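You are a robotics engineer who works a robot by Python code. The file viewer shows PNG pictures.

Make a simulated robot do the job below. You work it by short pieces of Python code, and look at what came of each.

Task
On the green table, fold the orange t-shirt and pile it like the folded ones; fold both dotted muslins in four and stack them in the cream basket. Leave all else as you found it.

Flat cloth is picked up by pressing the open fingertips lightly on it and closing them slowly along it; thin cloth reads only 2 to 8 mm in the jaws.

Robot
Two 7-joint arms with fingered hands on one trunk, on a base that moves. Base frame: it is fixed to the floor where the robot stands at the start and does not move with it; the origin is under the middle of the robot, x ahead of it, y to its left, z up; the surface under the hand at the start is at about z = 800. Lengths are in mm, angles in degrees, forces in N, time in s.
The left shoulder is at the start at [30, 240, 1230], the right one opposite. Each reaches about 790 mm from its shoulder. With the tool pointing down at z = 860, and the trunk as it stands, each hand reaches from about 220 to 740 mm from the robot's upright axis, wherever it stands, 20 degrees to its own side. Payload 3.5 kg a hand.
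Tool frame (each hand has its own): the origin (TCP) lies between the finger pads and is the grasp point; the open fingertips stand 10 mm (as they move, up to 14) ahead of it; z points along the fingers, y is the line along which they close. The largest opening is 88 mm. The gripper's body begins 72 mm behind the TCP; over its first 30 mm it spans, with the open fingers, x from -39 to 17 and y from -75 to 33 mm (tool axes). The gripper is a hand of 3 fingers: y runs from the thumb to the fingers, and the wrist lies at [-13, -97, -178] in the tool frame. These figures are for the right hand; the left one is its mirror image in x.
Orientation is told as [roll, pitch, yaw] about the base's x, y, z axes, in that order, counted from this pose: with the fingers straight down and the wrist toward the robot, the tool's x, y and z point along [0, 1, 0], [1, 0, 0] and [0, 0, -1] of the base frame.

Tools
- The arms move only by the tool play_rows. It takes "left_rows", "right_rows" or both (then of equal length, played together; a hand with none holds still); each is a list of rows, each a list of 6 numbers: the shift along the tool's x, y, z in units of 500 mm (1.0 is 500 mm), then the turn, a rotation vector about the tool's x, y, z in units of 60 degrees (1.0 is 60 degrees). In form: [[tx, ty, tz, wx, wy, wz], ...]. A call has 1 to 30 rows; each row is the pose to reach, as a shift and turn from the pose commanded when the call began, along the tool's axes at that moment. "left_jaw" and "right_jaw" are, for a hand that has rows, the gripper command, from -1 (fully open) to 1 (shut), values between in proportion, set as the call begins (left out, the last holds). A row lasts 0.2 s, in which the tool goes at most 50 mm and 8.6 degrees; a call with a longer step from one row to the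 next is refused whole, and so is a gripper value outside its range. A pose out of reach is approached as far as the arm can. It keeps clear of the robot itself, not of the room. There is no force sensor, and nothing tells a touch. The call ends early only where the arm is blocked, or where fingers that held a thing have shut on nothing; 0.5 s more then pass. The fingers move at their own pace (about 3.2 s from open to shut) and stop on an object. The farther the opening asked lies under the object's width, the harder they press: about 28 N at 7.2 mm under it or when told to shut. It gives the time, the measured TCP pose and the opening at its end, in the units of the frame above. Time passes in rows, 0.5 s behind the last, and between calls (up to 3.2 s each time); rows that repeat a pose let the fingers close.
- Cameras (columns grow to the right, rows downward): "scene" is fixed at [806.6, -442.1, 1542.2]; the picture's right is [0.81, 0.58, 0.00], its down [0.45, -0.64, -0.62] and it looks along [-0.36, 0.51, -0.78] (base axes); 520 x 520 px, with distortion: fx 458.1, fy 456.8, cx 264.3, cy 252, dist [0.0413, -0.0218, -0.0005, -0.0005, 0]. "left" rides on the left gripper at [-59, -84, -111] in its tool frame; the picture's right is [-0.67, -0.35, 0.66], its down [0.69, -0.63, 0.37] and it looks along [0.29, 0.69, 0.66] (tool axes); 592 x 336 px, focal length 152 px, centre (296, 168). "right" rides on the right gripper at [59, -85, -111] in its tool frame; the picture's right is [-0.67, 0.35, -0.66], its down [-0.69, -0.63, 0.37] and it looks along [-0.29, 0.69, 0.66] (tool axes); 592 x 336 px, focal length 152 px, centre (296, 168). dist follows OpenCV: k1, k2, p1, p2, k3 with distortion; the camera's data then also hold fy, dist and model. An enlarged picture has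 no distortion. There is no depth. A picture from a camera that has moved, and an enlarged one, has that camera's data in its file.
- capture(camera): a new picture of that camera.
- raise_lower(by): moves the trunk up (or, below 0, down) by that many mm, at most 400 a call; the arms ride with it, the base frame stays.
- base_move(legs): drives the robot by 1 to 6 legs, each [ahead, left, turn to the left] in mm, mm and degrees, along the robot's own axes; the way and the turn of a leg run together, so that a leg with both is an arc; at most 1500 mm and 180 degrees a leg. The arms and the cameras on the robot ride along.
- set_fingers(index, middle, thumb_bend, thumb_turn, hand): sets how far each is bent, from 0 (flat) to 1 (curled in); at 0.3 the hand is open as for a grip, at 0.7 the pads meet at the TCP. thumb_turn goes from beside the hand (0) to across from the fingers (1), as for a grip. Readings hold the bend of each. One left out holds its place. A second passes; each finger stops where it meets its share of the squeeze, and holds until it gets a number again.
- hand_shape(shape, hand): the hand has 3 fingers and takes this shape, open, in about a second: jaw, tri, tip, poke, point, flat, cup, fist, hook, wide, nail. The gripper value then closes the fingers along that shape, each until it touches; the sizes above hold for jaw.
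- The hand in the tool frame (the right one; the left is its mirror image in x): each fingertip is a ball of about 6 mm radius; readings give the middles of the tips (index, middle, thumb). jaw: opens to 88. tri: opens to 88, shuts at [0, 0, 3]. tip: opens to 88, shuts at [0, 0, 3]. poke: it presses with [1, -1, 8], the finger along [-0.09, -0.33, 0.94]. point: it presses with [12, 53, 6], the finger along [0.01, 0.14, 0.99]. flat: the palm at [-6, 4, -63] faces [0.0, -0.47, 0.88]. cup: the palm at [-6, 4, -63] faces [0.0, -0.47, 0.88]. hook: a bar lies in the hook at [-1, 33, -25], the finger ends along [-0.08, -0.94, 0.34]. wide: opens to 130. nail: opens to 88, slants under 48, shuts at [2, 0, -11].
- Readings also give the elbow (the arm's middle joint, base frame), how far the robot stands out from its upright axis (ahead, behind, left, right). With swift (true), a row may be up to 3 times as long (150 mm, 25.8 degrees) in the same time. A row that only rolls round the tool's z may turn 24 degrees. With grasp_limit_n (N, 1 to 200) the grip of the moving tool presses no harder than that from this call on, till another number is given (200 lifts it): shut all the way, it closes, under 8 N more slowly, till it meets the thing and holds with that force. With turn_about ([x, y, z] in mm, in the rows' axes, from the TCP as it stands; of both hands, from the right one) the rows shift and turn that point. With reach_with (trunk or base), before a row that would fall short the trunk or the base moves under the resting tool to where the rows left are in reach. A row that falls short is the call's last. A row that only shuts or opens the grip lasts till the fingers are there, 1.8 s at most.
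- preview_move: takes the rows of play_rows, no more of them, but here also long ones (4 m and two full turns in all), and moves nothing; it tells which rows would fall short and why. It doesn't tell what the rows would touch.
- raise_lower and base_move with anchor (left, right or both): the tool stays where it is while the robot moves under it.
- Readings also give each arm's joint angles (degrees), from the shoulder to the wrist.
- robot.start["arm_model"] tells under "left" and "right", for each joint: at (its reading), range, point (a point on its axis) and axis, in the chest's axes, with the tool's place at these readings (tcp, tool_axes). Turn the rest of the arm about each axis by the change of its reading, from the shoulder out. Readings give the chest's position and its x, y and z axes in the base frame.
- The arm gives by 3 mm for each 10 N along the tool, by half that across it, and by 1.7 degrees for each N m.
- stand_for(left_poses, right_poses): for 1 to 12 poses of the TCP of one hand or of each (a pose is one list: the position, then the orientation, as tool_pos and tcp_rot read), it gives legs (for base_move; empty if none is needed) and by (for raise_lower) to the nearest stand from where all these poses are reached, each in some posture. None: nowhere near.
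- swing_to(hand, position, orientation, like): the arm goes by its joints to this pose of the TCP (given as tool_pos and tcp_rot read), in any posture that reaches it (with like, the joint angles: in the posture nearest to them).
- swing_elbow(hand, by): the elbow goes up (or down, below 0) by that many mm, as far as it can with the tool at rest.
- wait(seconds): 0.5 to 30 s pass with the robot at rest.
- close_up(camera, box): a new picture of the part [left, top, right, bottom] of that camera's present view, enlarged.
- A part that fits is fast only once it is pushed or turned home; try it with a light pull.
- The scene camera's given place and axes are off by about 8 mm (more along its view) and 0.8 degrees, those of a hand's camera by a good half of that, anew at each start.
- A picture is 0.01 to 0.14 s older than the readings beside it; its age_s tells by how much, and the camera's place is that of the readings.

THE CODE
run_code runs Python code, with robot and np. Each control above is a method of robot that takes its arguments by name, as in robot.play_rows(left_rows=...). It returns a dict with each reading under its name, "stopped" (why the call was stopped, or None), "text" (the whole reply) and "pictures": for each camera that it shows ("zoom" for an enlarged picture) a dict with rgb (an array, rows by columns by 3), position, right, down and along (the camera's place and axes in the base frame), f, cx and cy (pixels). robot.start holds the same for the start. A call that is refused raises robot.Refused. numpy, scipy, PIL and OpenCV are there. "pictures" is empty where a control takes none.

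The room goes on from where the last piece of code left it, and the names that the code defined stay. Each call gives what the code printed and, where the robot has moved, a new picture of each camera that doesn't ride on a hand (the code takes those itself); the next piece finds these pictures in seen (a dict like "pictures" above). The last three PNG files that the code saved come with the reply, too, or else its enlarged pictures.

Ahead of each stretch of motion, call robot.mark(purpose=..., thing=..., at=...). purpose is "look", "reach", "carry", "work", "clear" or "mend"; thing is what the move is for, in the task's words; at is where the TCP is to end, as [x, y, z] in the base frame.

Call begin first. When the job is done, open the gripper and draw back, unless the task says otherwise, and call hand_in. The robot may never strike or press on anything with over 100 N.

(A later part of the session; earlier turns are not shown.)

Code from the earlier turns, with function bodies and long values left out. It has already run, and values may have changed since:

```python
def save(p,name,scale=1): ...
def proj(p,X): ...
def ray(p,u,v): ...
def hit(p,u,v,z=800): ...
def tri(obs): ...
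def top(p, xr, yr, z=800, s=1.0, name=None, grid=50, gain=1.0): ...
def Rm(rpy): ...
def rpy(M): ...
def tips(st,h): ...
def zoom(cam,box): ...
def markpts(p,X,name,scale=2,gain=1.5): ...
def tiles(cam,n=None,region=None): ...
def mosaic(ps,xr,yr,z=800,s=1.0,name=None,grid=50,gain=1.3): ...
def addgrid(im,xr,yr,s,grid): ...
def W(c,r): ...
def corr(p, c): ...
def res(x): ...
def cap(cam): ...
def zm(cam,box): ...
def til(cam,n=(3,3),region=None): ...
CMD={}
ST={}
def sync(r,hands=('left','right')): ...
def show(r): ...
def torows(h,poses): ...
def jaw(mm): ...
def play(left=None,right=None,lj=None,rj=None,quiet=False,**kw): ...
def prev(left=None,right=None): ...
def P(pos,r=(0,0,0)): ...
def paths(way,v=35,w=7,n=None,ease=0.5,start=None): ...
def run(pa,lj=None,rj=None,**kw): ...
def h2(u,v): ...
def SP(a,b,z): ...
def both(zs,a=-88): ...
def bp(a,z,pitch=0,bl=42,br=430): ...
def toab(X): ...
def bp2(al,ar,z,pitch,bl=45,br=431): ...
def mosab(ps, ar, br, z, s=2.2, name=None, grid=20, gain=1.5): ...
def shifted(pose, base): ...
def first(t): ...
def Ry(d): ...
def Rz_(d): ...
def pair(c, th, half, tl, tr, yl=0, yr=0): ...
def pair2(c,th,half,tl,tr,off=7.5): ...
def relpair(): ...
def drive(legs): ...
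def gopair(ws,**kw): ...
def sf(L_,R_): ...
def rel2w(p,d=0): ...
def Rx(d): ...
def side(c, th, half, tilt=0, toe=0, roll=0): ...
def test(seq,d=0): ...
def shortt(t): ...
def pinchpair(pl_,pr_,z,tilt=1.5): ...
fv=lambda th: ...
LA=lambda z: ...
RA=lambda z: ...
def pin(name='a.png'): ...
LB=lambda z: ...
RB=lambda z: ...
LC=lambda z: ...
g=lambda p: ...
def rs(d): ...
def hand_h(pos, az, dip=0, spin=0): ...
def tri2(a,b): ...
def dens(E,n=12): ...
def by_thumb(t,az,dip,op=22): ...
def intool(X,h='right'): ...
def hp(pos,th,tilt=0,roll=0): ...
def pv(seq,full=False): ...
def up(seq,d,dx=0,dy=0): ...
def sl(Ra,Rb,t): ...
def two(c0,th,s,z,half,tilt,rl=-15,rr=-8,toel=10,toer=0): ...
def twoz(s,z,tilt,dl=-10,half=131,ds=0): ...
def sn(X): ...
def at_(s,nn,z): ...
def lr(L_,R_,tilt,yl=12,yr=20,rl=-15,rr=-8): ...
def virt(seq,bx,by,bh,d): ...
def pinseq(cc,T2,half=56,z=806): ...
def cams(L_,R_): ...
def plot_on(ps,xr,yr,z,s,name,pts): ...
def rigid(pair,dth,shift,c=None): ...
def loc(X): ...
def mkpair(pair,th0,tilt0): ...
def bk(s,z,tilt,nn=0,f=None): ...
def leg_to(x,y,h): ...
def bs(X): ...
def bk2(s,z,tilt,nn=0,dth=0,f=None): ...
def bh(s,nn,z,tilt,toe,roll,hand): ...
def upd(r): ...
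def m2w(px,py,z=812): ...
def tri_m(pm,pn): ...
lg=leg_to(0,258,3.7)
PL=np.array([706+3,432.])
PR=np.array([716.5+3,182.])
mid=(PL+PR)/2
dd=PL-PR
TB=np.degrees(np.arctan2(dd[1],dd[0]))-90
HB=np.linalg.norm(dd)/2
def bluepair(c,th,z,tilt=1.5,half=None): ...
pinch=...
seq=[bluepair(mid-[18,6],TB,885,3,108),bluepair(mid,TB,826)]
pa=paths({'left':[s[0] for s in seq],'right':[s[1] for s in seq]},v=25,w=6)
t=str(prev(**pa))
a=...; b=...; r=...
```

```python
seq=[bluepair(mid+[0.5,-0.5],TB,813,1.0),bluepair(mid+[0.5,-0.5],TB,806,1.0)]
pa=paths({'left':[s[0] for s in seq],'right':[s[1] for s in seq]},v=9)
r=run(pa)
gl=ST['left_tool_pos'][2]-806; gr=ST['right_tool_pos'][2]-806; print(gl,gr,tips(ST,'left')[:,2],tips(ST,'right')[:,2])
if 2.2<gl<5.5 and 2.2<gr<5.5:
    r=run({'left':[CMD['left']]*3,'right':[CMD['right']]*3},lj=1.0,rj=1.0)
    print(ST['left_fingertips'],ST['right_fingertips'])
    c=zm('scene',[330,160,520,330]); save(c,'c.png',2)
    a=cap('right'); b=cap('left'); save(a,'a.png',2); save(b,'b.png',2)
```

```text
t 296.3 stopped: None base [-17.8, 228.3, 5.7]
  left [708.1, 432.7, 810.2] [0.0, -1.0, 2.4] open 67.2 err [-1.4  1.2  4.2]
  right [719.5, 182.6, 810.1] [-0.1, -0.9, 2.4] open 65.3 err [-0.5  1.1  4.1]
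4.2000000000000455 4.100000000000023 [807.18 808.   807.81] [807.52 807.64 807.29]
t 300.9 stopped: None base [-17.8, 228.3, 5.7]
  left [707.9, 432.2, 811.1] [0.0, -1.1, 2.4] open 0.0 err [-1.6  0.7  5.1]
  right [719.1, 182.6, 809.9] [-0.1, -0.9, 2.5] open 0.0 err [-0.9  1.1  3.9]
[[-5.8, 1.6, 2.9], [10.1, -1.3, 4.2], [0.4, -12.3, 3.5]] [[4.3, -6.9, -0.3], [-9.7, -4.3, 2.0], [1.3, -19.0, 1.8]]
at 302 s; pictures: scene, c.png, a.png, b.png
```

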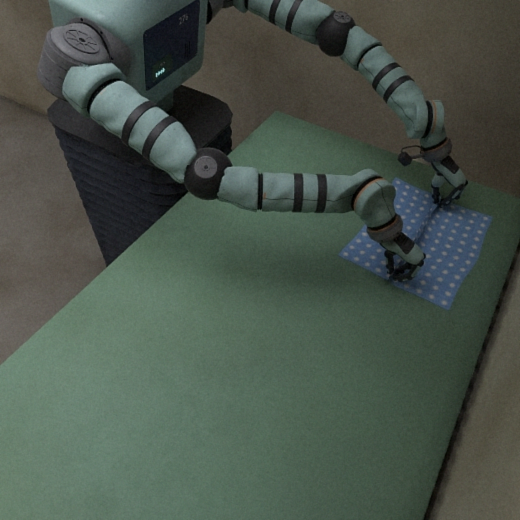

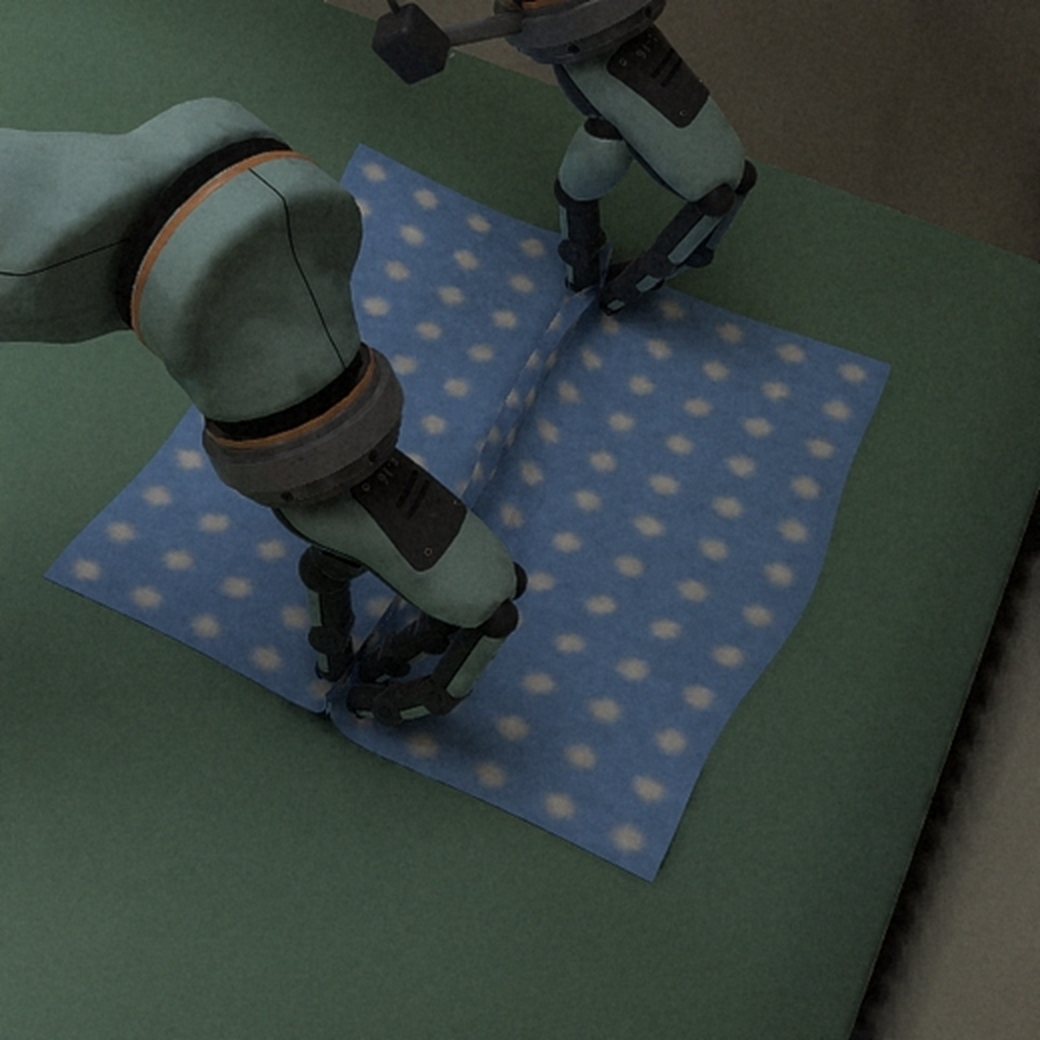

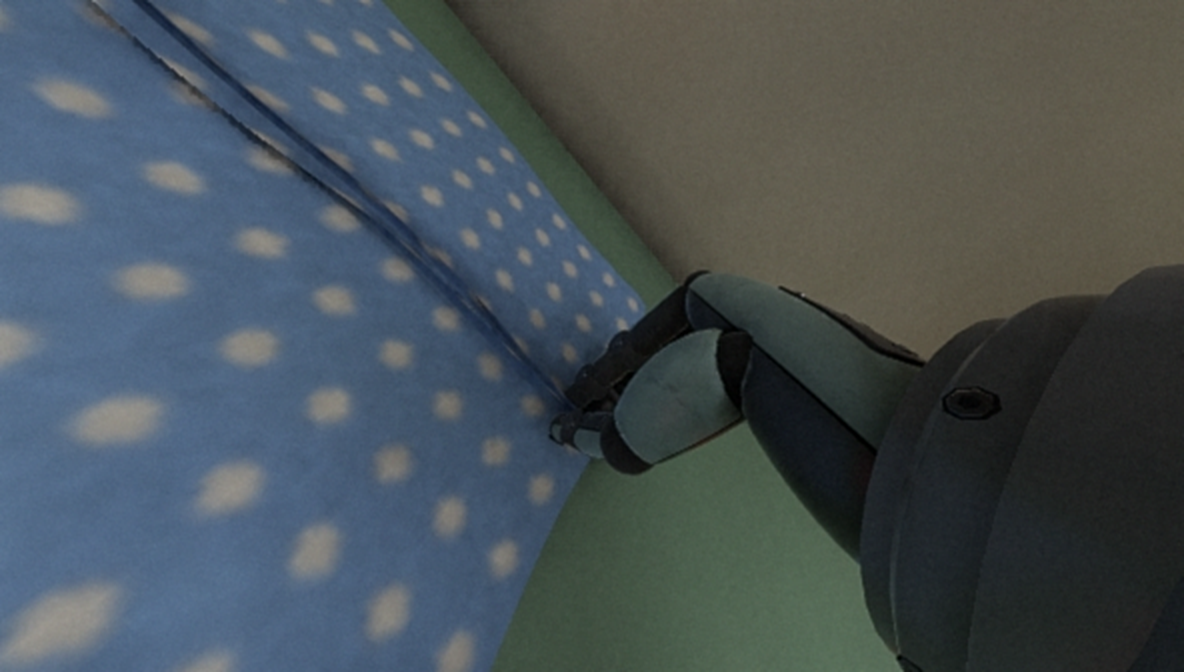

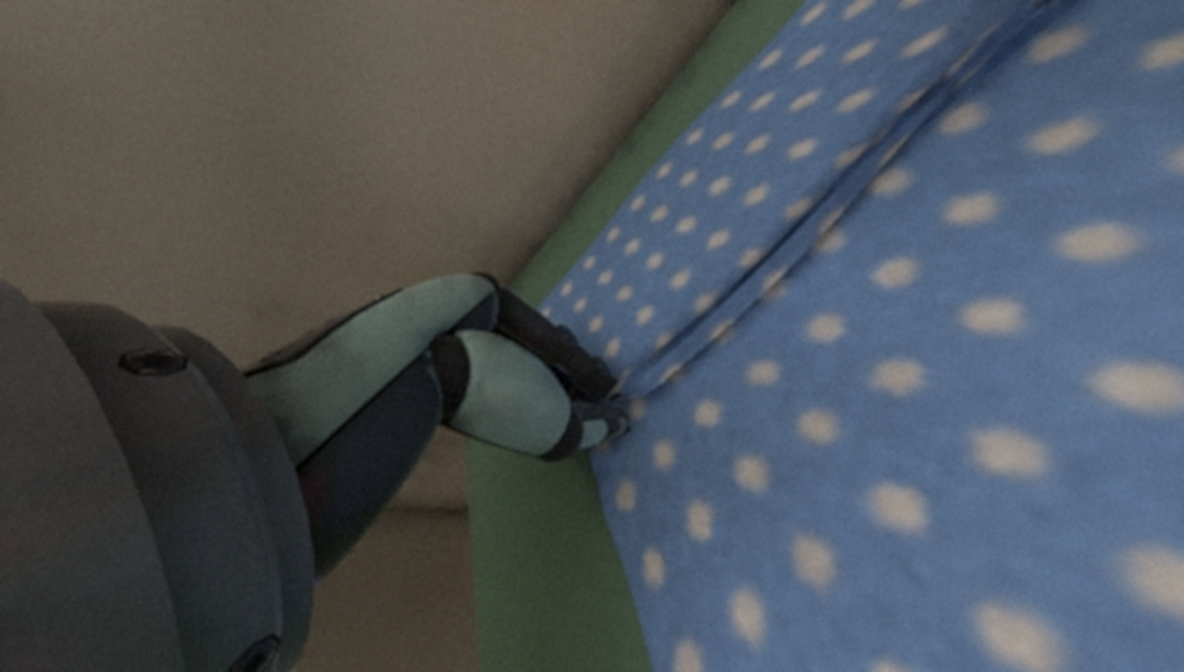

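```python
a1=zm('right',[225,150,325,240]); b1=zm('left',[280,150,380,235]); save(a1,'a.png',2); save(b1,'b.png',2)
c1=zm('scene',[375,255,425,305]); save(c1,'c.png',2)
for p in [(360,145),(44,577),(890,365),(655,881),(330,712)]: print(np.round(hit(c,*h2(*p),802)))
```

```text
[580. 460. 802.]
[590. 159. 802.]
[815. 465. 802.]
[829. 166. 802.]
[706. 165. 802.]
at 302 s; pictures: a.png, b.png, c.png
```

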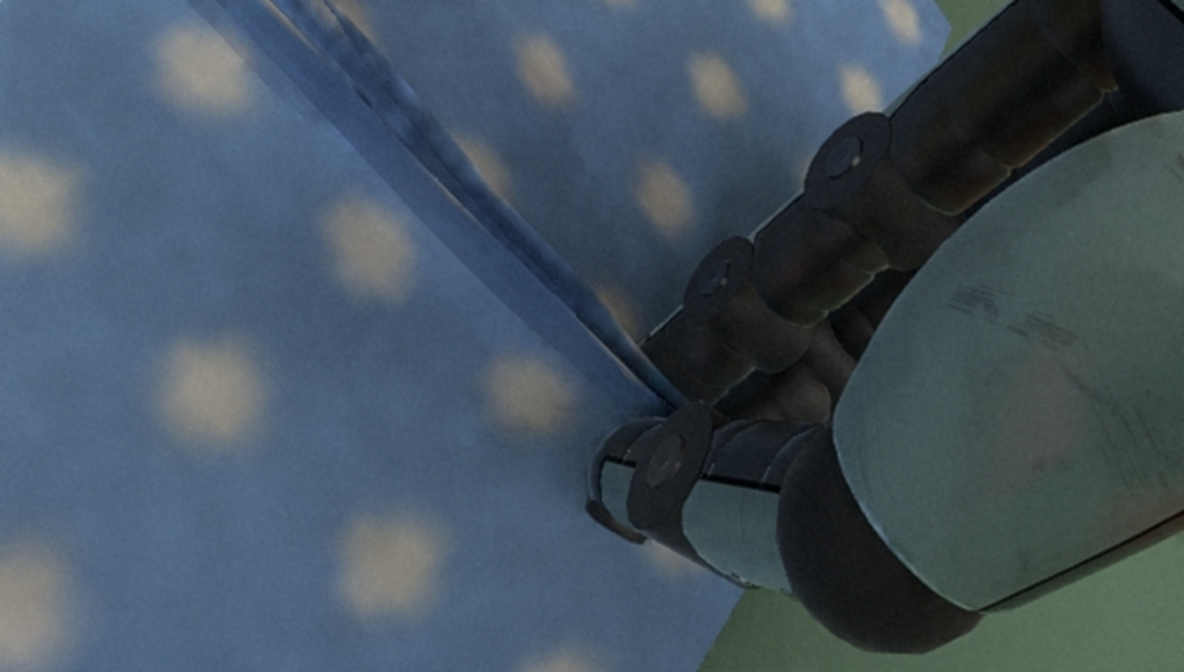

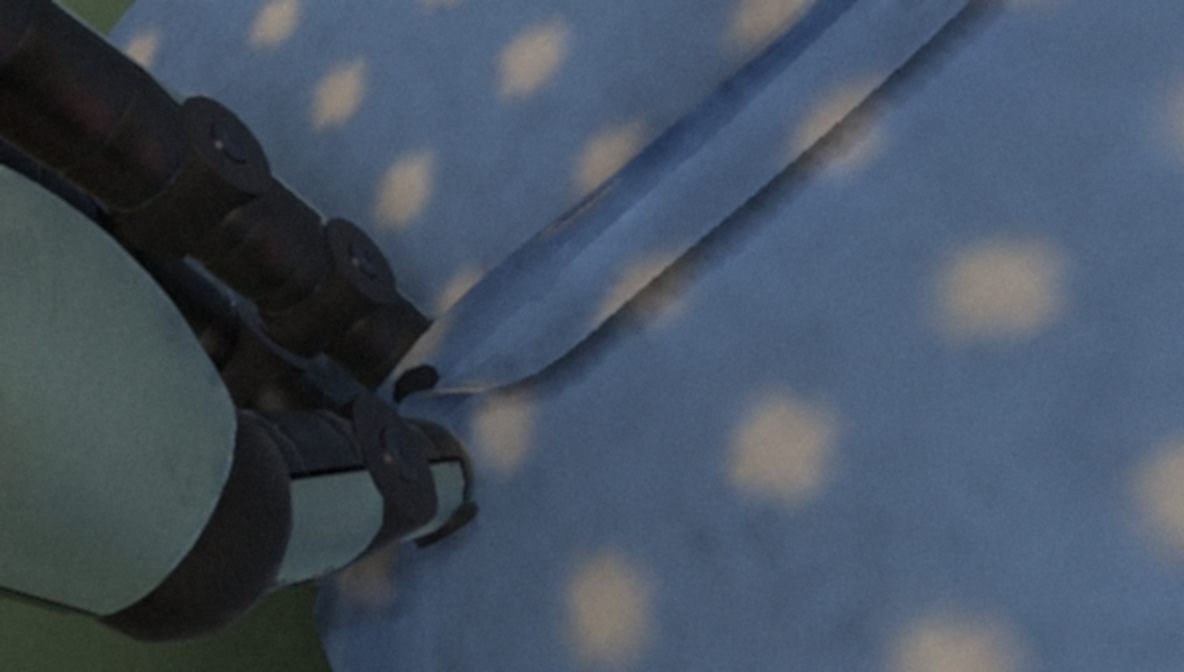

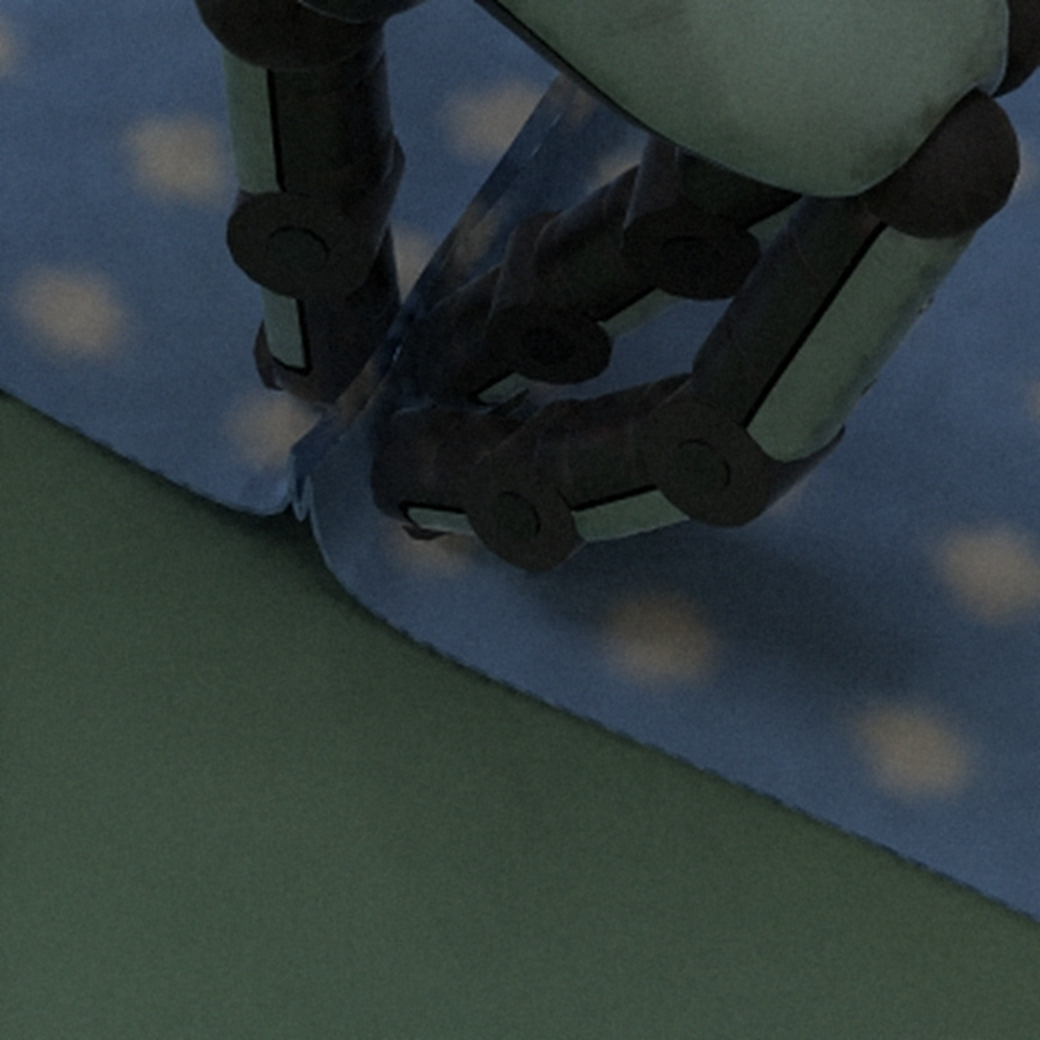

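```python
m0=mid+[0.5,-0.5]
seq=[bluepair(m0,TB,826,1.0,HB-0.5),bluepair(m0-[2,0],TB,880,3,HB-1),bluepair(m0-[6,0],TB,938,8,HB-1)]
pa=paths({'left':[s[0] for s in seq],'right':[s[1] for s in seq]},v=14)
t=str(prev(**pa)); print(len(pa['left']),t[:30])
robot.mark(purpose='work',thing='blue dotted muslin',at=[round(float(v)) for v in seq[-1][1][0]])
if t.startswith('every'):
    r=run(pa)
    print(ST['left_fingertips'],ST['right_fingertips'])
    c=zm('scene',[340,110,520,310]); save(c,'c.png',2)
    a=cap('right'); b=cap('left'); save(a,'a.png',2); save(b,'b.png',2)
```

```text
12 every row is in reach
left fin
t 304.4 stopped: None base [-17.8, 228.3, 5.7]
  left [702.6, 432.0, 939.4] [0.0, -7.8, 2.5] open 0.0 err [-0.94  1.5   1.4 ]
  right [714.1, 183.4, 938.6] [0.2, -7.8, 2.4] open 0.0 err [0.14 0.9  0.6 ]
[[-5.8, 1.6, 2.9], [10.1, -1.3, 4.2], [0.4, -12.3, 3.5]] [[3.7, -5.8, -0.4], [-9.7, -4.3, 2.0], [1.0, -18.8, 2.1]]
at 306 s; pictures: scene, c.png, a.png, b.png
```

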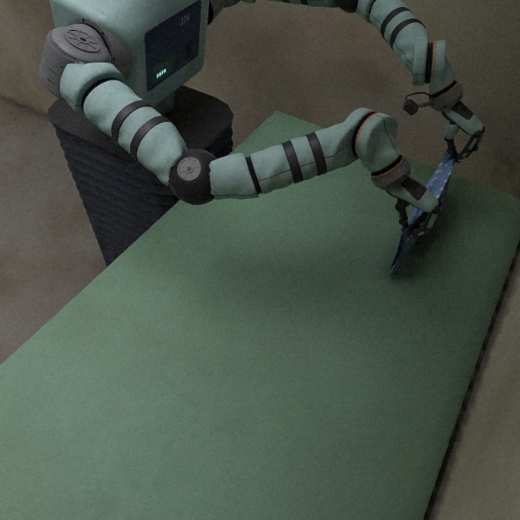

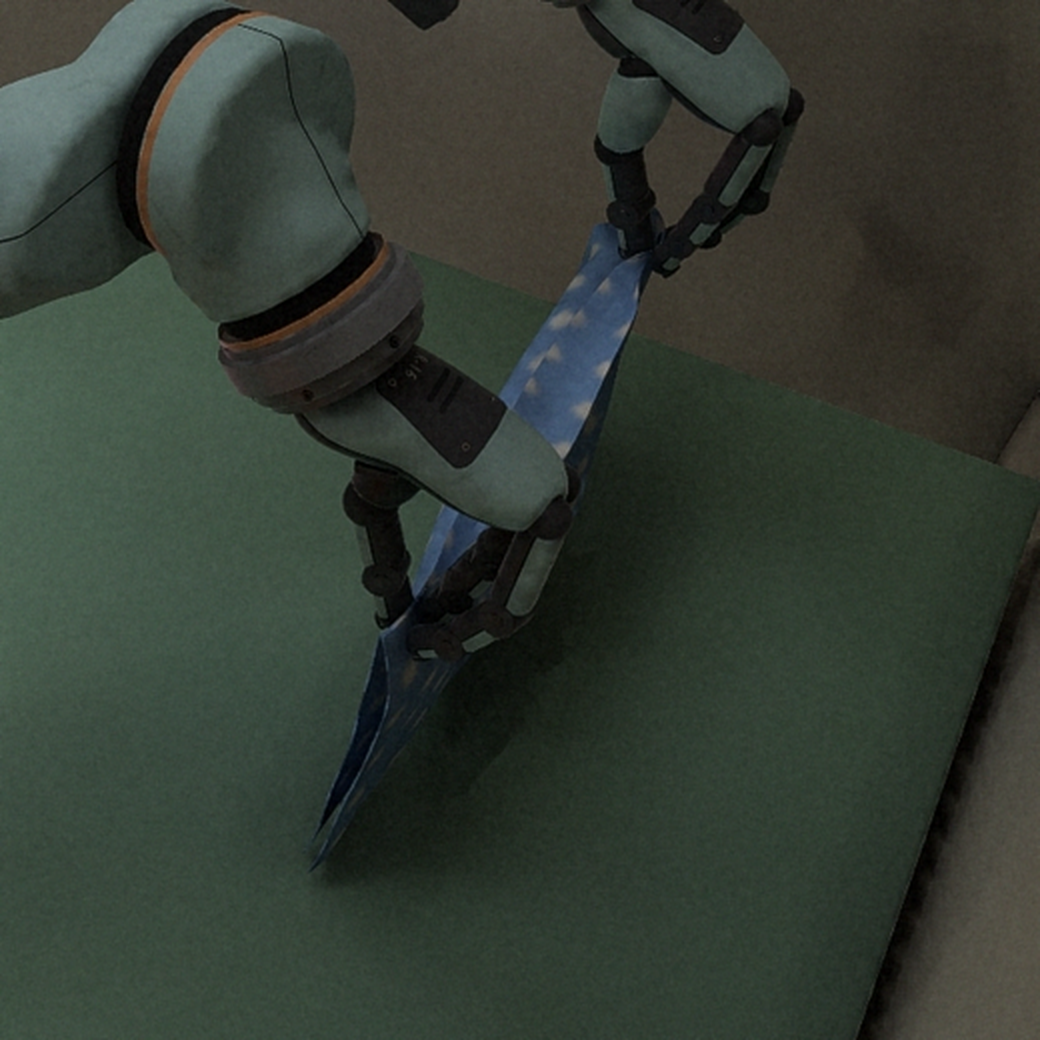

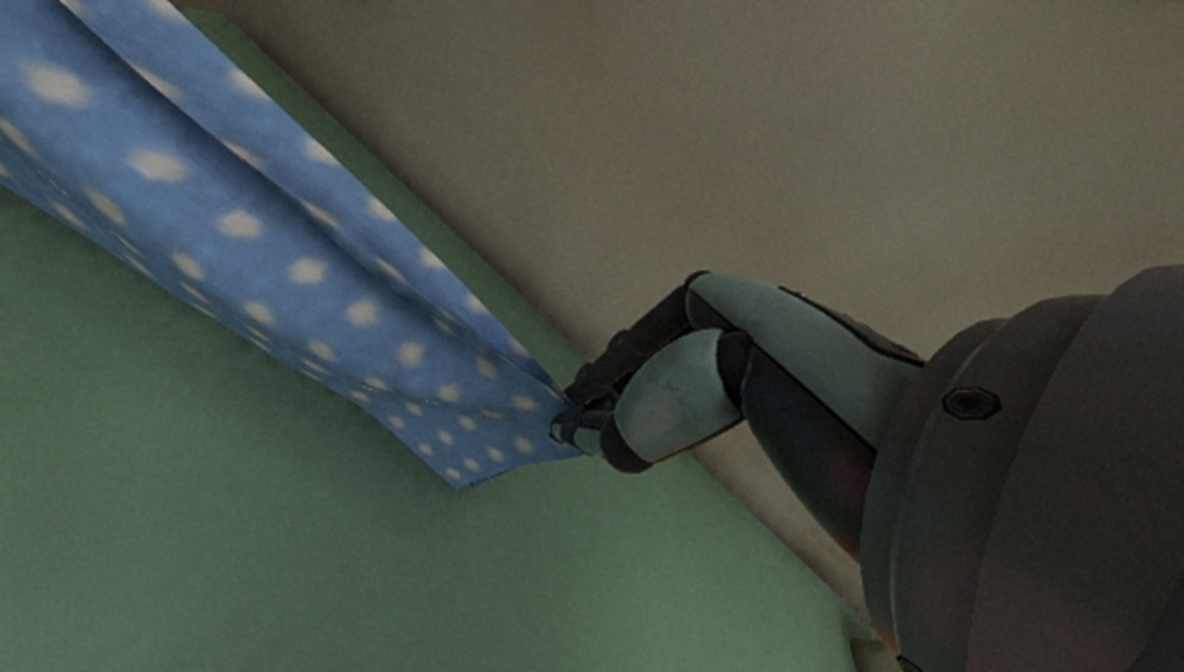

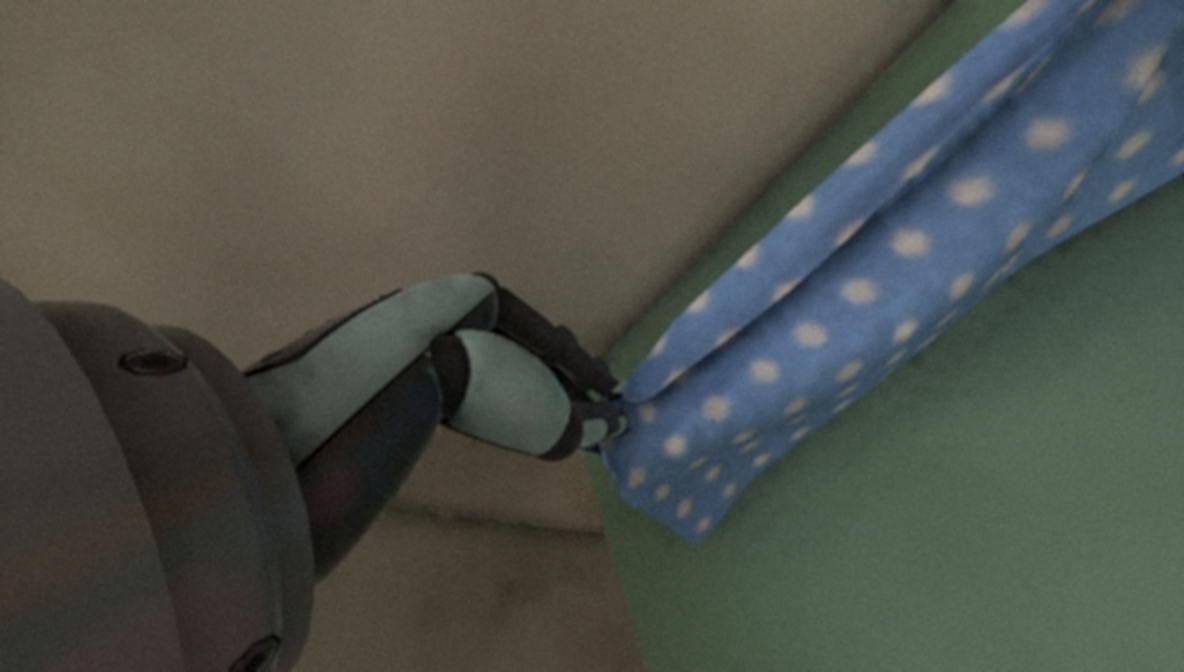

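```python
TH1=-42; CB=np.array([532,205.]); u1=np.array([np.cos(np.radians(TH1)),np.sin(np.radians(TH1))])
def bl(s,z,tilt,th=TH1): return bluepair(CB+s*u1,th,z,tilt,HB-1)
seq=[bluepair((660,235),-20,952,14,HB-1),bl(84,944,18,-40),bl(70,918,20),bl(22,878,22),bl(-18,843,22),bl(-40,823,22)]
pa1=paths({'left':[s[0] for s in seq[:2]],'right':[s[1] for s in seq[:2]]},v=22,w=4.5)
pa2=paths({'left':[s[0] for s in seq[2:]],'right':[s[1] for s in seq[2:]]},v=17,w=4.5,start={'left':seq[1][0],'right':seq[1][1]})
pa={k:list(pa1[k])+list(pa2[k]) for k in pa1}
print(len(pa1['left']),len(pa2['left']),[round(float(np.linalg.norm(l[0]-r_[0])),1) for l,r_ in zip(pa['left'],pa['right'])])
t=str(prev(**pa)); print(t[:300])
```

```text
13 13 [247.7, 247.1, 246.7, 246.5, 246.8, 247.7, 249.1, 249.9, 250.1, 249.7, 249.2, 248.6, 248.2, 248.2, 248.2, 248.2, 248.3, 248.3, 248.2, 248.2, 248.2, 248.2, 248.2, 248.2, 248.2, 248.2]
every row is in reach
left fingertips at the last pose, as now bent (base frame): [[583.0, 320.0, 821.0], [592.0, 332.0, 819.0], [578.0, 333.0, 816.0]]
right fingertips at the last pose, as now bent (base frame): [[417.0, 147.0, 821.0], [410.0, 137.0, 819.0], [408.0, 152.0, 814.0]]
at 306 s; pictures: scene
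```

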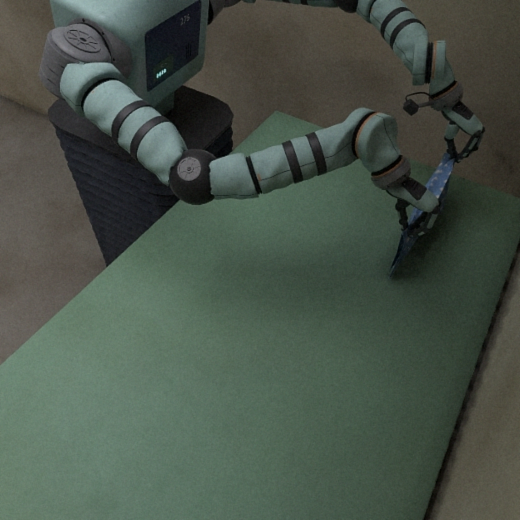

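```python
def fixsp(pa,D):
    L_,R_=[],[]
    for l,r_ in zip(pa['left'],pa['right']):
        c_=(l[0]+r_[0])/2; d=l[0]-r_[0]; d=d/np.linalg.norm(d)
        L_.append((c_+d*D/2,l[1])); R_.append((c_-d*D/2,r_[1]))
    return {'left':L_,'right':R_}
pa1=fixsp(pa1,2*HB-2); pa2=fixsp(pa2,2*HB-2)
ch=np.array(ST['chest position']); ax=np.array(ST['chest axes'])
am=robot.start['arm_model']['right']; print(am.keys() if isinstance(am,dict) else type(am))
print(am if len(str(am))<1800 else str(am)[:1800])
print(ch,ST['right_elbow'])
```

```text
dict_keys(['at', 'range', 'point', 'axis', 'slides', 'tcp', 'tool_axes'])
{'at': [24.39, -6.98, -9.84, 120.16, 34.96, -131.98, 58.77], 'range': [[-66.0, 170.0], [-23.0, 147.0], [-147.0, 147.0], [2.0, 144.0], [-164.0, 164.0], [-164.0, 164.0], [-172.0, 172.0]], 'point': [[38.0, -174.0, 1.0], [46.2, -240.8, 2.6], [80.4, -227.6, -80.0], [185.1, -188.5, -260.9], [258.4, -164.6, -203.8], [367.4, -130.5, -46.5], [403.1, -130.6, -88.3]], 'axis': [[-0.0004, -0.9556, 0.2948], [-0.9101, -0.1218, -0.396], [0.3782, 0.1463, -0.9141], [0.3223, -0.9465, -0.0181], [0.5604, 0.1754, 0.8095], [0.8876, -0.4495, 0.1009], [0.6497, -0.0004, -0.7602]], 'slides': [False, False, False, False, False, False, False], 'tcp': [475.0, -117.9, -218.0], 'tool_axes': [[0.0007, 1.0, 0.0001], [0.9981, -0.0007, 0.0614], [0.0614, 0.0, -0.9981]]}
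[  13.2  232.6 1118.1] [382.0, -23.0, 1040.0]
at 306 s; pictures: none, as the robot has not moved
```

```python
def elbow_circle(pose,hand):
    ch=np.array(ST['chest position']); ax=np.array(ST['chest axes'])
    sg=1 if hand=='left' else -1
    S=ch+ax.T@np.array([40,sg*238,18.])
    W=pose[0]+pose[1]@np.array([sg*13,-97,-178.])
    Ecur=np.array(ST[hand+'_elbow']); Wc=np.array(ST[hand+'_tool_pos'])+Rm(ST[hand+'_tcp_rot'])@np.array([sg*13,-97,-178.])
    l1=np.linalg.norm(Ecur-S); l2=np.linalg.norm(Ecur-Wc)
    D=np.linalg.norm(W-S); e=(W-S)/D; a_=(l1**2-l2**2+D**2)/(2*D); h=np.sqrt(max(l1**2-a_**2,0))
    dn=np.array([0,0,-1.])+e[2]*e; dn/=np.linalg.norm(dn); ot=np.cross(e,dn); ot*=np.sign(ot[1])*sg
    out=[]
    for ph in (0,20,40,60):
        E=S+a_*e+h*(np.cos(np.radians(ph))*dn+np.sin(np.radians(ph))*ot)
        edge=216-0.0655*E[1]
        cl=np.hypot(max(edge-E[0],0),max(E[2]-800,0))
        out.append((ph,tuple(int(x) for x in E),int(cl)))
    return int(l1),int(l2),out
print(elbow_circle(pa2['right'][-1],'right'))
print(elbow_circle(pa1['right'][-1],'right'))
print(elbow_circle(side((532,205,807),48,50,0,9,9)[0],'left'))
print(elbow_circle(CMD['right'],'right'))
```

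```text
(316, 290, [(0, (120, 44, 817), 94), (20, (185, -5, 830), 43), (40, (253, -40, 867), 67), (60, (314, -53, 923), 123)])
(316, 290, [(0, (227, 65, 856), 56), (20, (263, -11, 871), 71), (40, (298, -77, 914), 114), (60, (328, -124, 979), 179)])
(315, 291, [(0, (176, 368, 868), 70), (20, (218, 418, 879), 79), (40, (260, 458, 910), 110), (60, (298, 483, 959), 159)])
(316, 290, [(0, (343, 84, 977), 177), (20, (358, 40, 985), 185), (40, (372, 1, 1009), 209), (60, (383, -27, 1045), 245)])
at 306 s; pictures: none, as the robot has not moved
```

```python
for cx,cy,th,tl in [(532,205,-42,8),(555,205,-42,10),(565,190,-42,10),(570,190,-40,12),(560,170,-42,10),(575,170,-42,12)]:
    uu=np.array([np.cos(np.radians(th)),np.sin(np.radians(th))]); c_=np.array([cx,cy])
    seq=[bluepair((670,235),-20,952,12,HB-1),bluepair(c_+84*uu,th+2,944,15,HB-1),bluepair(c_+70*uu,th,918,15,HB-1),bluepair(c_+22*uu,th,878,13,HB-1),bluepair(c_-40*uu,th,821,tl,HB-1)]
    th2=th+90
    s2=[side((cx,cy,900),th2*0.1,95,0,4,4),side((cx,cy,850),th2,50,0,9,9),side((cx,cy,807),th2,50,0,9,9),side((cx,cy,900),th2,50,0,9,9),side((cx+20,cy,970),th2*0.6,50,5,9,9)]
    print((cx,cy,th,tl),pv(seq+s2),[min(x[2] for x in elbow_circle(p,h)[2]) for p,h in ((seq[1][1],'right'),(seq[3][1],'right'),(seq[-1][1],'right'),(s2[2][0],'left'),(s2[2][1],'right'))])
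```

```text
(532, 205, -42, 8) OK [61, 48, 39, 70, 85]
(555, 205, -42, 10) OK [69, 45, 40, 78, 101]
(565, 190, -42, 10) OK [70, 43, 40, 89, 107]
(570, 190, -40, 12) OK [72, 43, 40, 94, 115]
(560, 170, -42, 10) OK [66, 43, 41, 95, 102]
(575, 170, -42, 12) OK [72, 42, 40, 103, 114]
at 306 s; pictures: scene
```

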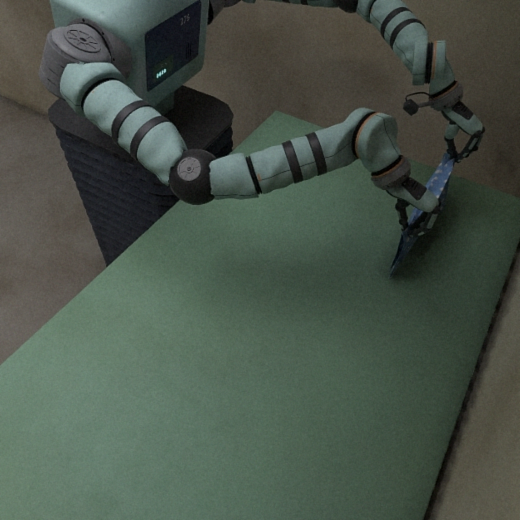

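```python
CB=np.array([545,200.])
seq=[bluepair((668,235),-20,952,12,HB-1),bl(84,944,16,-40)]
pa1=fixsp(paths({'left':[s[0] for s in seq],'right':[s[1] for s in seq]},v=22,w=4.5),2*HB-2)
t=str(prev(**pa1)); print(t[:30])
if t.startswith('every'):
    robot.mark(purpose='work',thing='blue dotted muslin',at=[round(float(v)) for v in bl(-40,823,20)[1][0]])
    r=run(pa1)
    print(ST['left_fingertips'],ST['right_fingertips'],ST['right_elbow'],ST['right_joint angles'])
    print(elbow_circle(CMD['right'],'right'))
    c=zm('scene',[240,130,460,350]); save(c,'c.png',2)
    a=cap('right'); b=cap('left'); save(a,'a.png',2); save(b,'b.png',2)
```

```text
every row is in reach
left fin
t 309.2 stopped: None base [-17.8, 228.3, 5.7]
  left [686.2, 239.9, 945.2] [-0.2, -16.2, -39.8] open 0.0 err [-1.    1.03  1.2 ]
  right [526.9, 49.6, 944.5] [0.1, -16.0, -40.1] open 0.0 err [-0.75  0.88  0.5 ]
[[-5.8, 1.6, 2.9], [10.1, -1.3, 4.2], [0.4, -12.3, 3.5]] [[3.7, -5.8, -0.4], [-9.7, -4.3, 2.0], [0.2, -17.4, 1.0]] [270.0, -2.0, 876.0] [42.7, 10.4, -12.4, 119.1, 39.9, -164.6, 117.2]
(317, 287, [(0, (242, 64, 865), 65), (20, (274, -12, 879), 79), (40, (305, -78, 921), 121), (60, (331, -126, 985), 185)])
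at 310 s; pictures: scene, c.png, a.png, b.png
```

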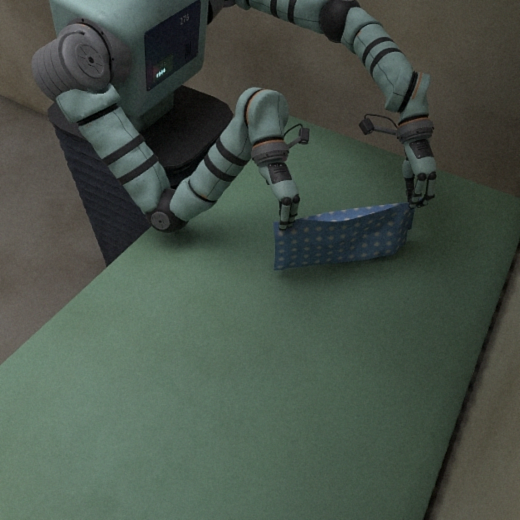

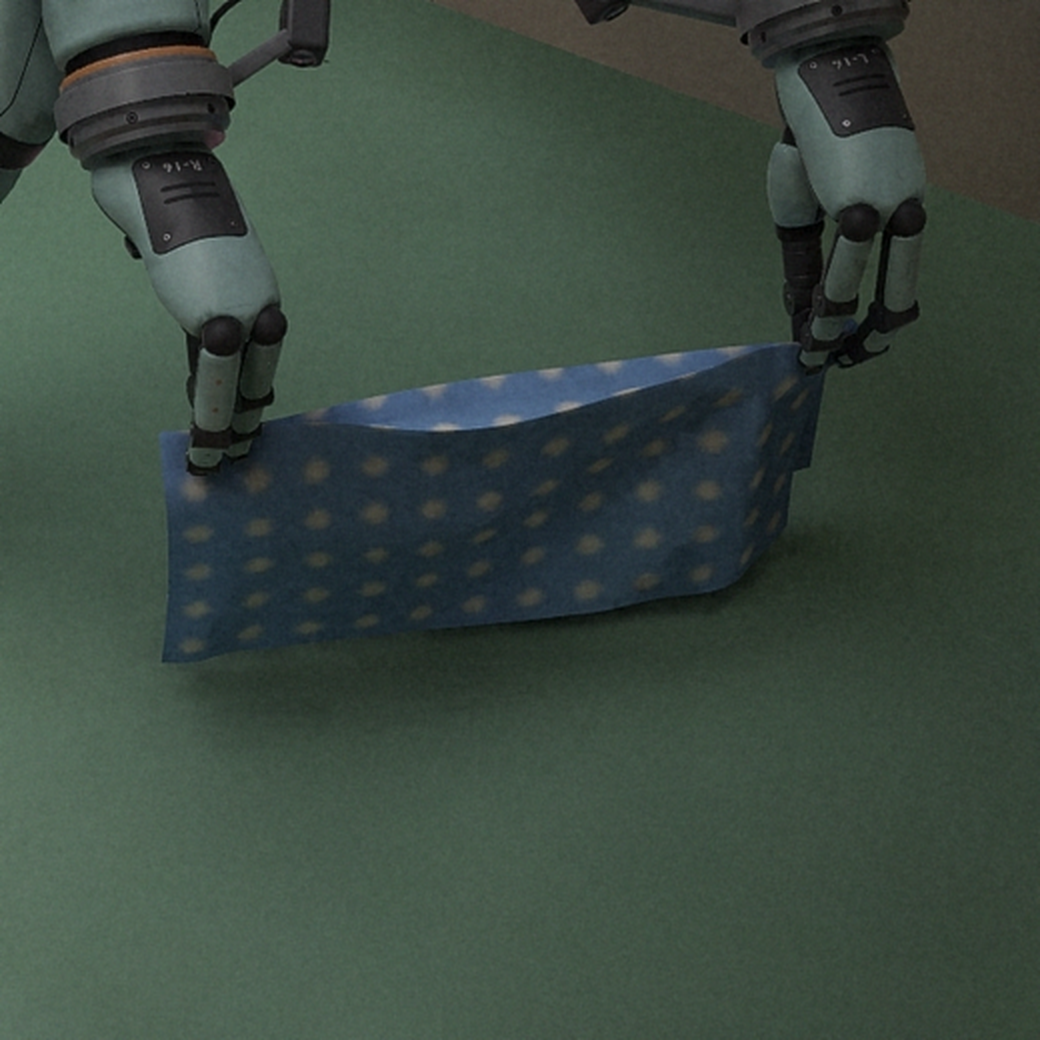

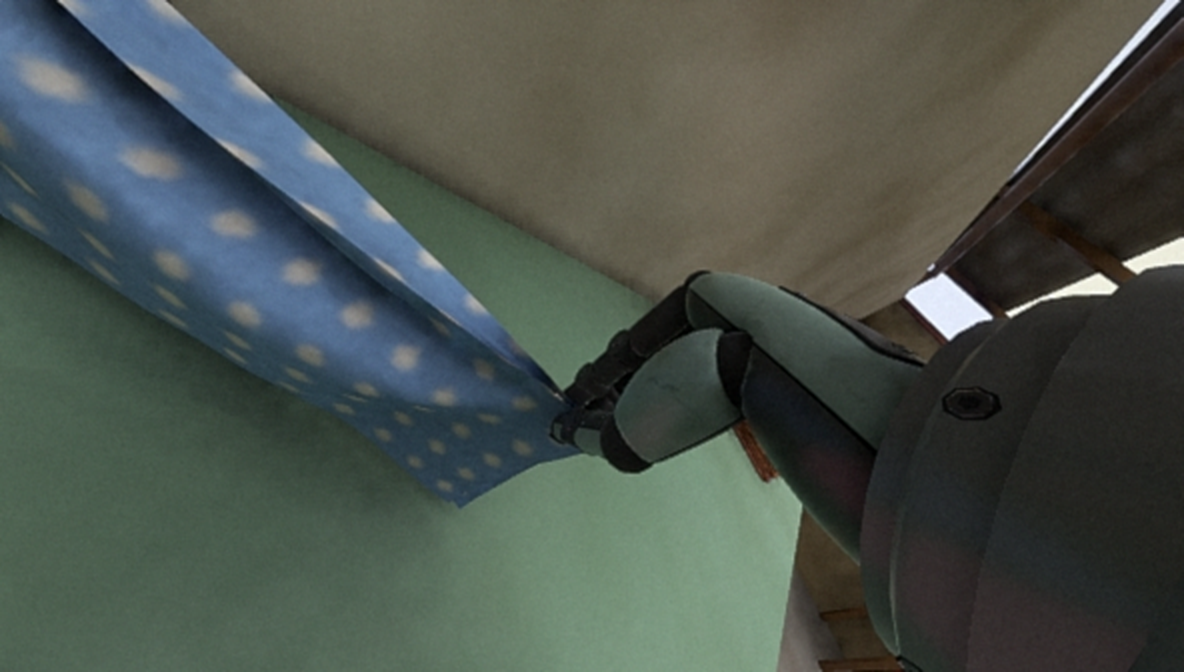

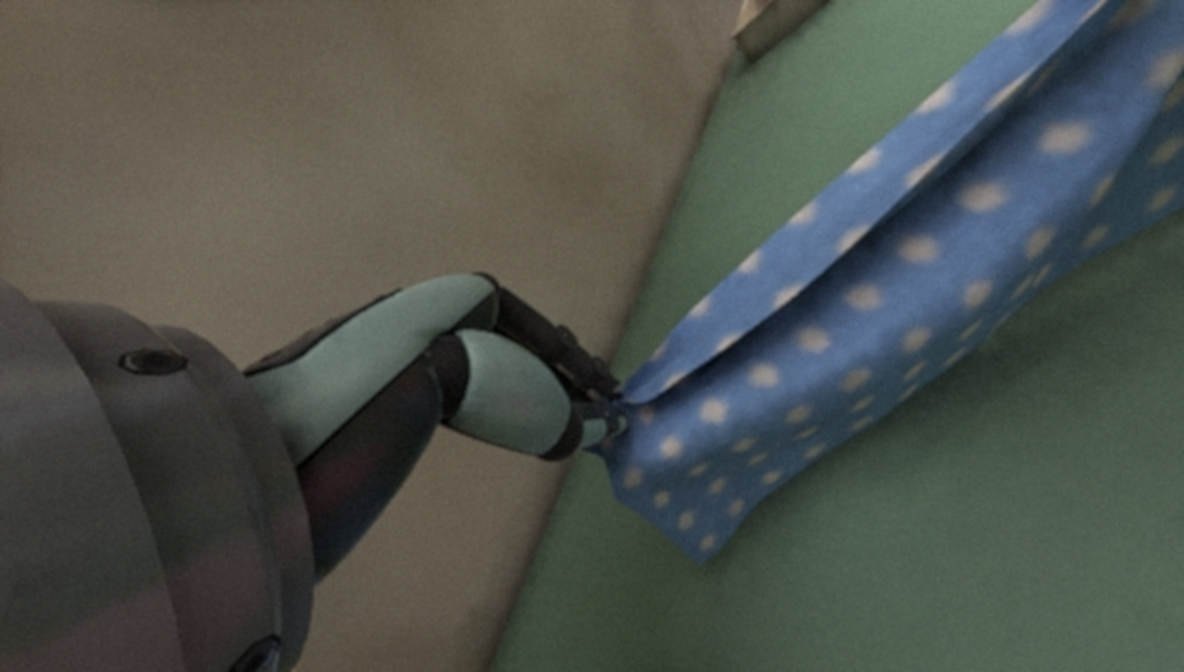

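```python
old=(np.array(ST['left_tool_pos']),np.array(ST['right_tool_pos']))
r=robot.raise_lower(by=60,anchor='both'); upd(r); print(r['stopped']); sync(r)
print(ST['left_tool_pos'],ST['right_tool_pos'],ST['left_tcp_rot'],ST['right_tcp_rot'],ST['right_elbow'],ST['chest position'],ST['left_fingertips'],ST['right_fingertips'])
print(np.linalg.norm(np.subtract(ST['left_tool_pos'],ST['right_tool_pos'])))
print(elbow_circle(bl(-40,823,20)[1],'right'))
c=zm('scene',[240,130,460,350]); save(c,'c.png',2)
a=cap('right'); b=cap('left')
cc0=np.array([*CB,0.]); U1=np.array([*u1,0]); N1=np.array([-u1[1],u1[0],0])
def sb(X): X=np.array(X); return np.round([(X-cc0)@U1,(X-cc0)@N1,X[2]])
print(sb(tri([(c,*h2(163,661)),(a,*h2(460,507))])[0]), sb(tri([(c,*h2(810,467)),(b,*h2(703,563))])[0]),sb(ST['left_tool_pos']),sb(ST['right_tool_pos']))
```

```text
None
[687.0, 239.7, 943.2] [527.8, 49.3, 943.0] [-0.2, -16.2, -39.8] [0.0, -15.9, -40.0] [245.0, -57.0, 945.0] [-8.5, 229.7, 1180.7] [[-5.8, 1.6, 2.9], [10.1, -1.3, 4.2], [0.4, -12.3, 3.5]] [[3.7, -5.8, -0.4], [-9.7, -4.3, 2.0], [0.2, -17.4, 1.0]]
248.18710683675735
(317, 288, [(0, (103, 39, 883), 137), (20, (159, -10, 894), 110), (40, (219, -45, 925), 125), (60, (277, -59, 973), 173)])
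[  80. -143.  814.] [ 45. 163. 831.] [ 79. 125. 943.] [  88. -124.  943.]
at 312 s; pictures: scene, c.png
```

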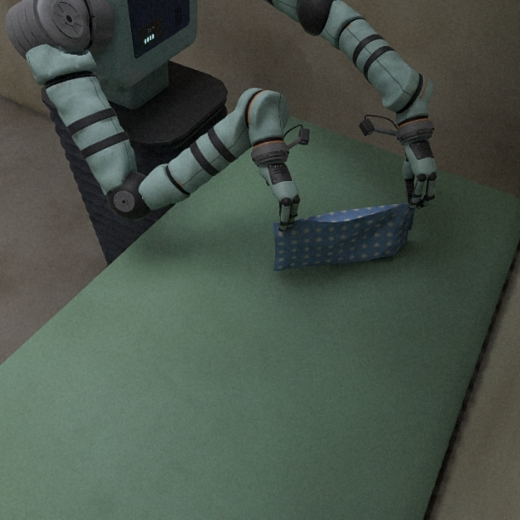

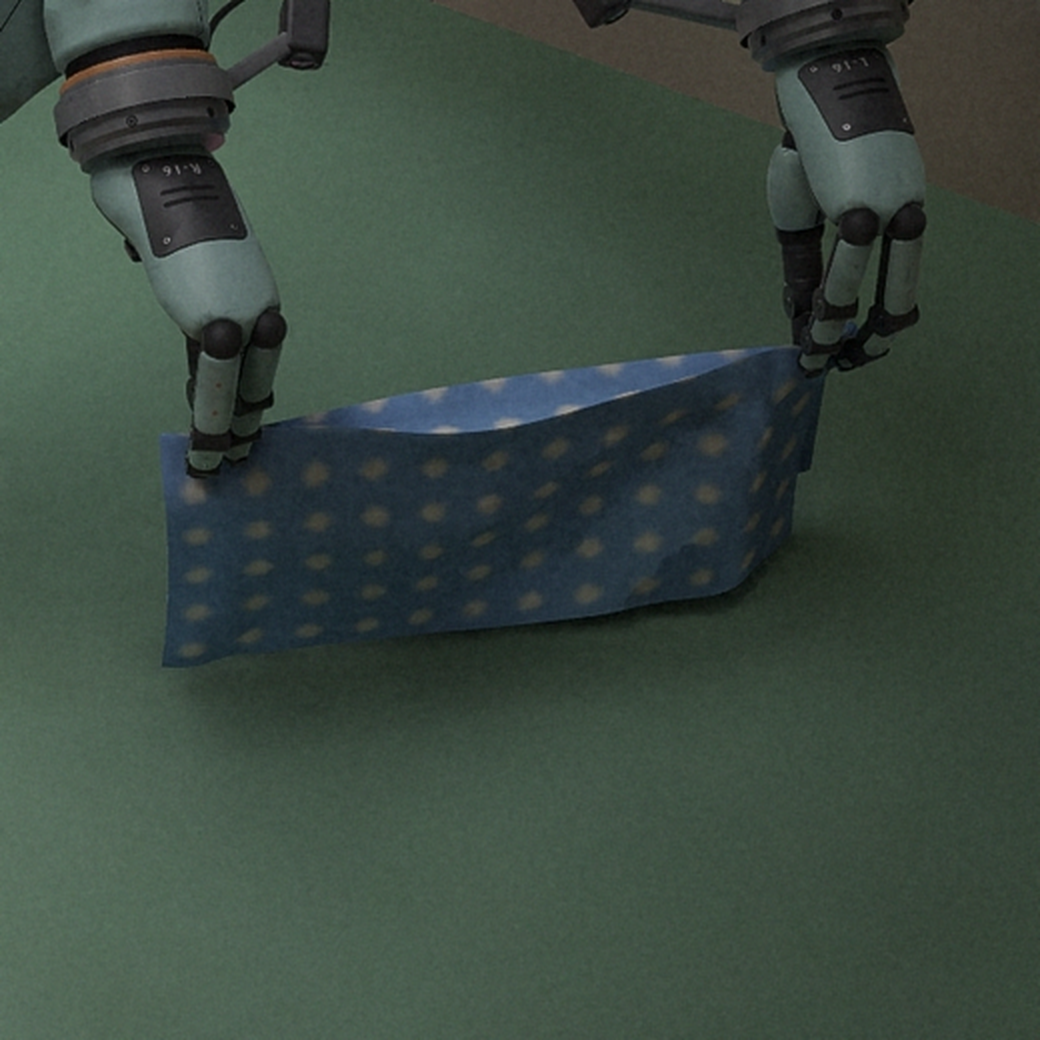

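```python
seq=[bl(68,924,17,-41),bl(22,903,19),bl(-22,866,21),bl(-54,823,22)]
pa2=fixsp(paths({'left':[s[0] for s in seq],'right':[s[1] for s in seq]},v=17,w=4.5),2*HB-2)
cx,cy=CB-14*u1; th2=48
s2=[side((cx,cy,900),th2*0.1,95,0,4,4),side((cx,cy,850),th2,50,0,9,9),side((cx,cy,807),th2,50,0,9,9),side((cx,cy,900),th2,50,0,9,9),side((cx+20,cy,970),th2*0.6,50,5,9,9)]
print(pv(seq+s2))
t=str(prev(**pa2)); print(len(pa2['left']),t[:30])
if t.startswith('every'):
    r=run(pa2)
    print(ST['left_fingertips'],ST['right_fingertips'],ST['right_elbow'])
    c=zm('scene',[220,130,440,350]); save(c,'c.png',2)
    a=cap('right'); b=cap('left'); save(a,'a.png',2); save(b,'b.png',2)
```

```text
OK
14 every row is in reach
left fin
t 316.0 stopped: None base [-17.8, 228.3, 5.7]
  left [587.5, 329.5, 824.8] [-0.1, -21.7, -42.2] open 0.0 err [-0.42  1.14  1.8 ]
  right [421.0, 144.6, 824.5] [-0.2, -22.2, -41.9] open 0.0 err [-0.82  0.7   1.5 ]
[[-5.8, 1.6, 2.9], [10.1, -1.3, 4.2], [0.4, -12.3, 3.5]] [[3.7, -5.8, -0.4], [-9.7, -4.3, 2.0], [0.2, -17.4, 1.0]] [158.0, -6.0, 893.0]
at 316 s; pictures: scene, c.png, a.png, b.png
```

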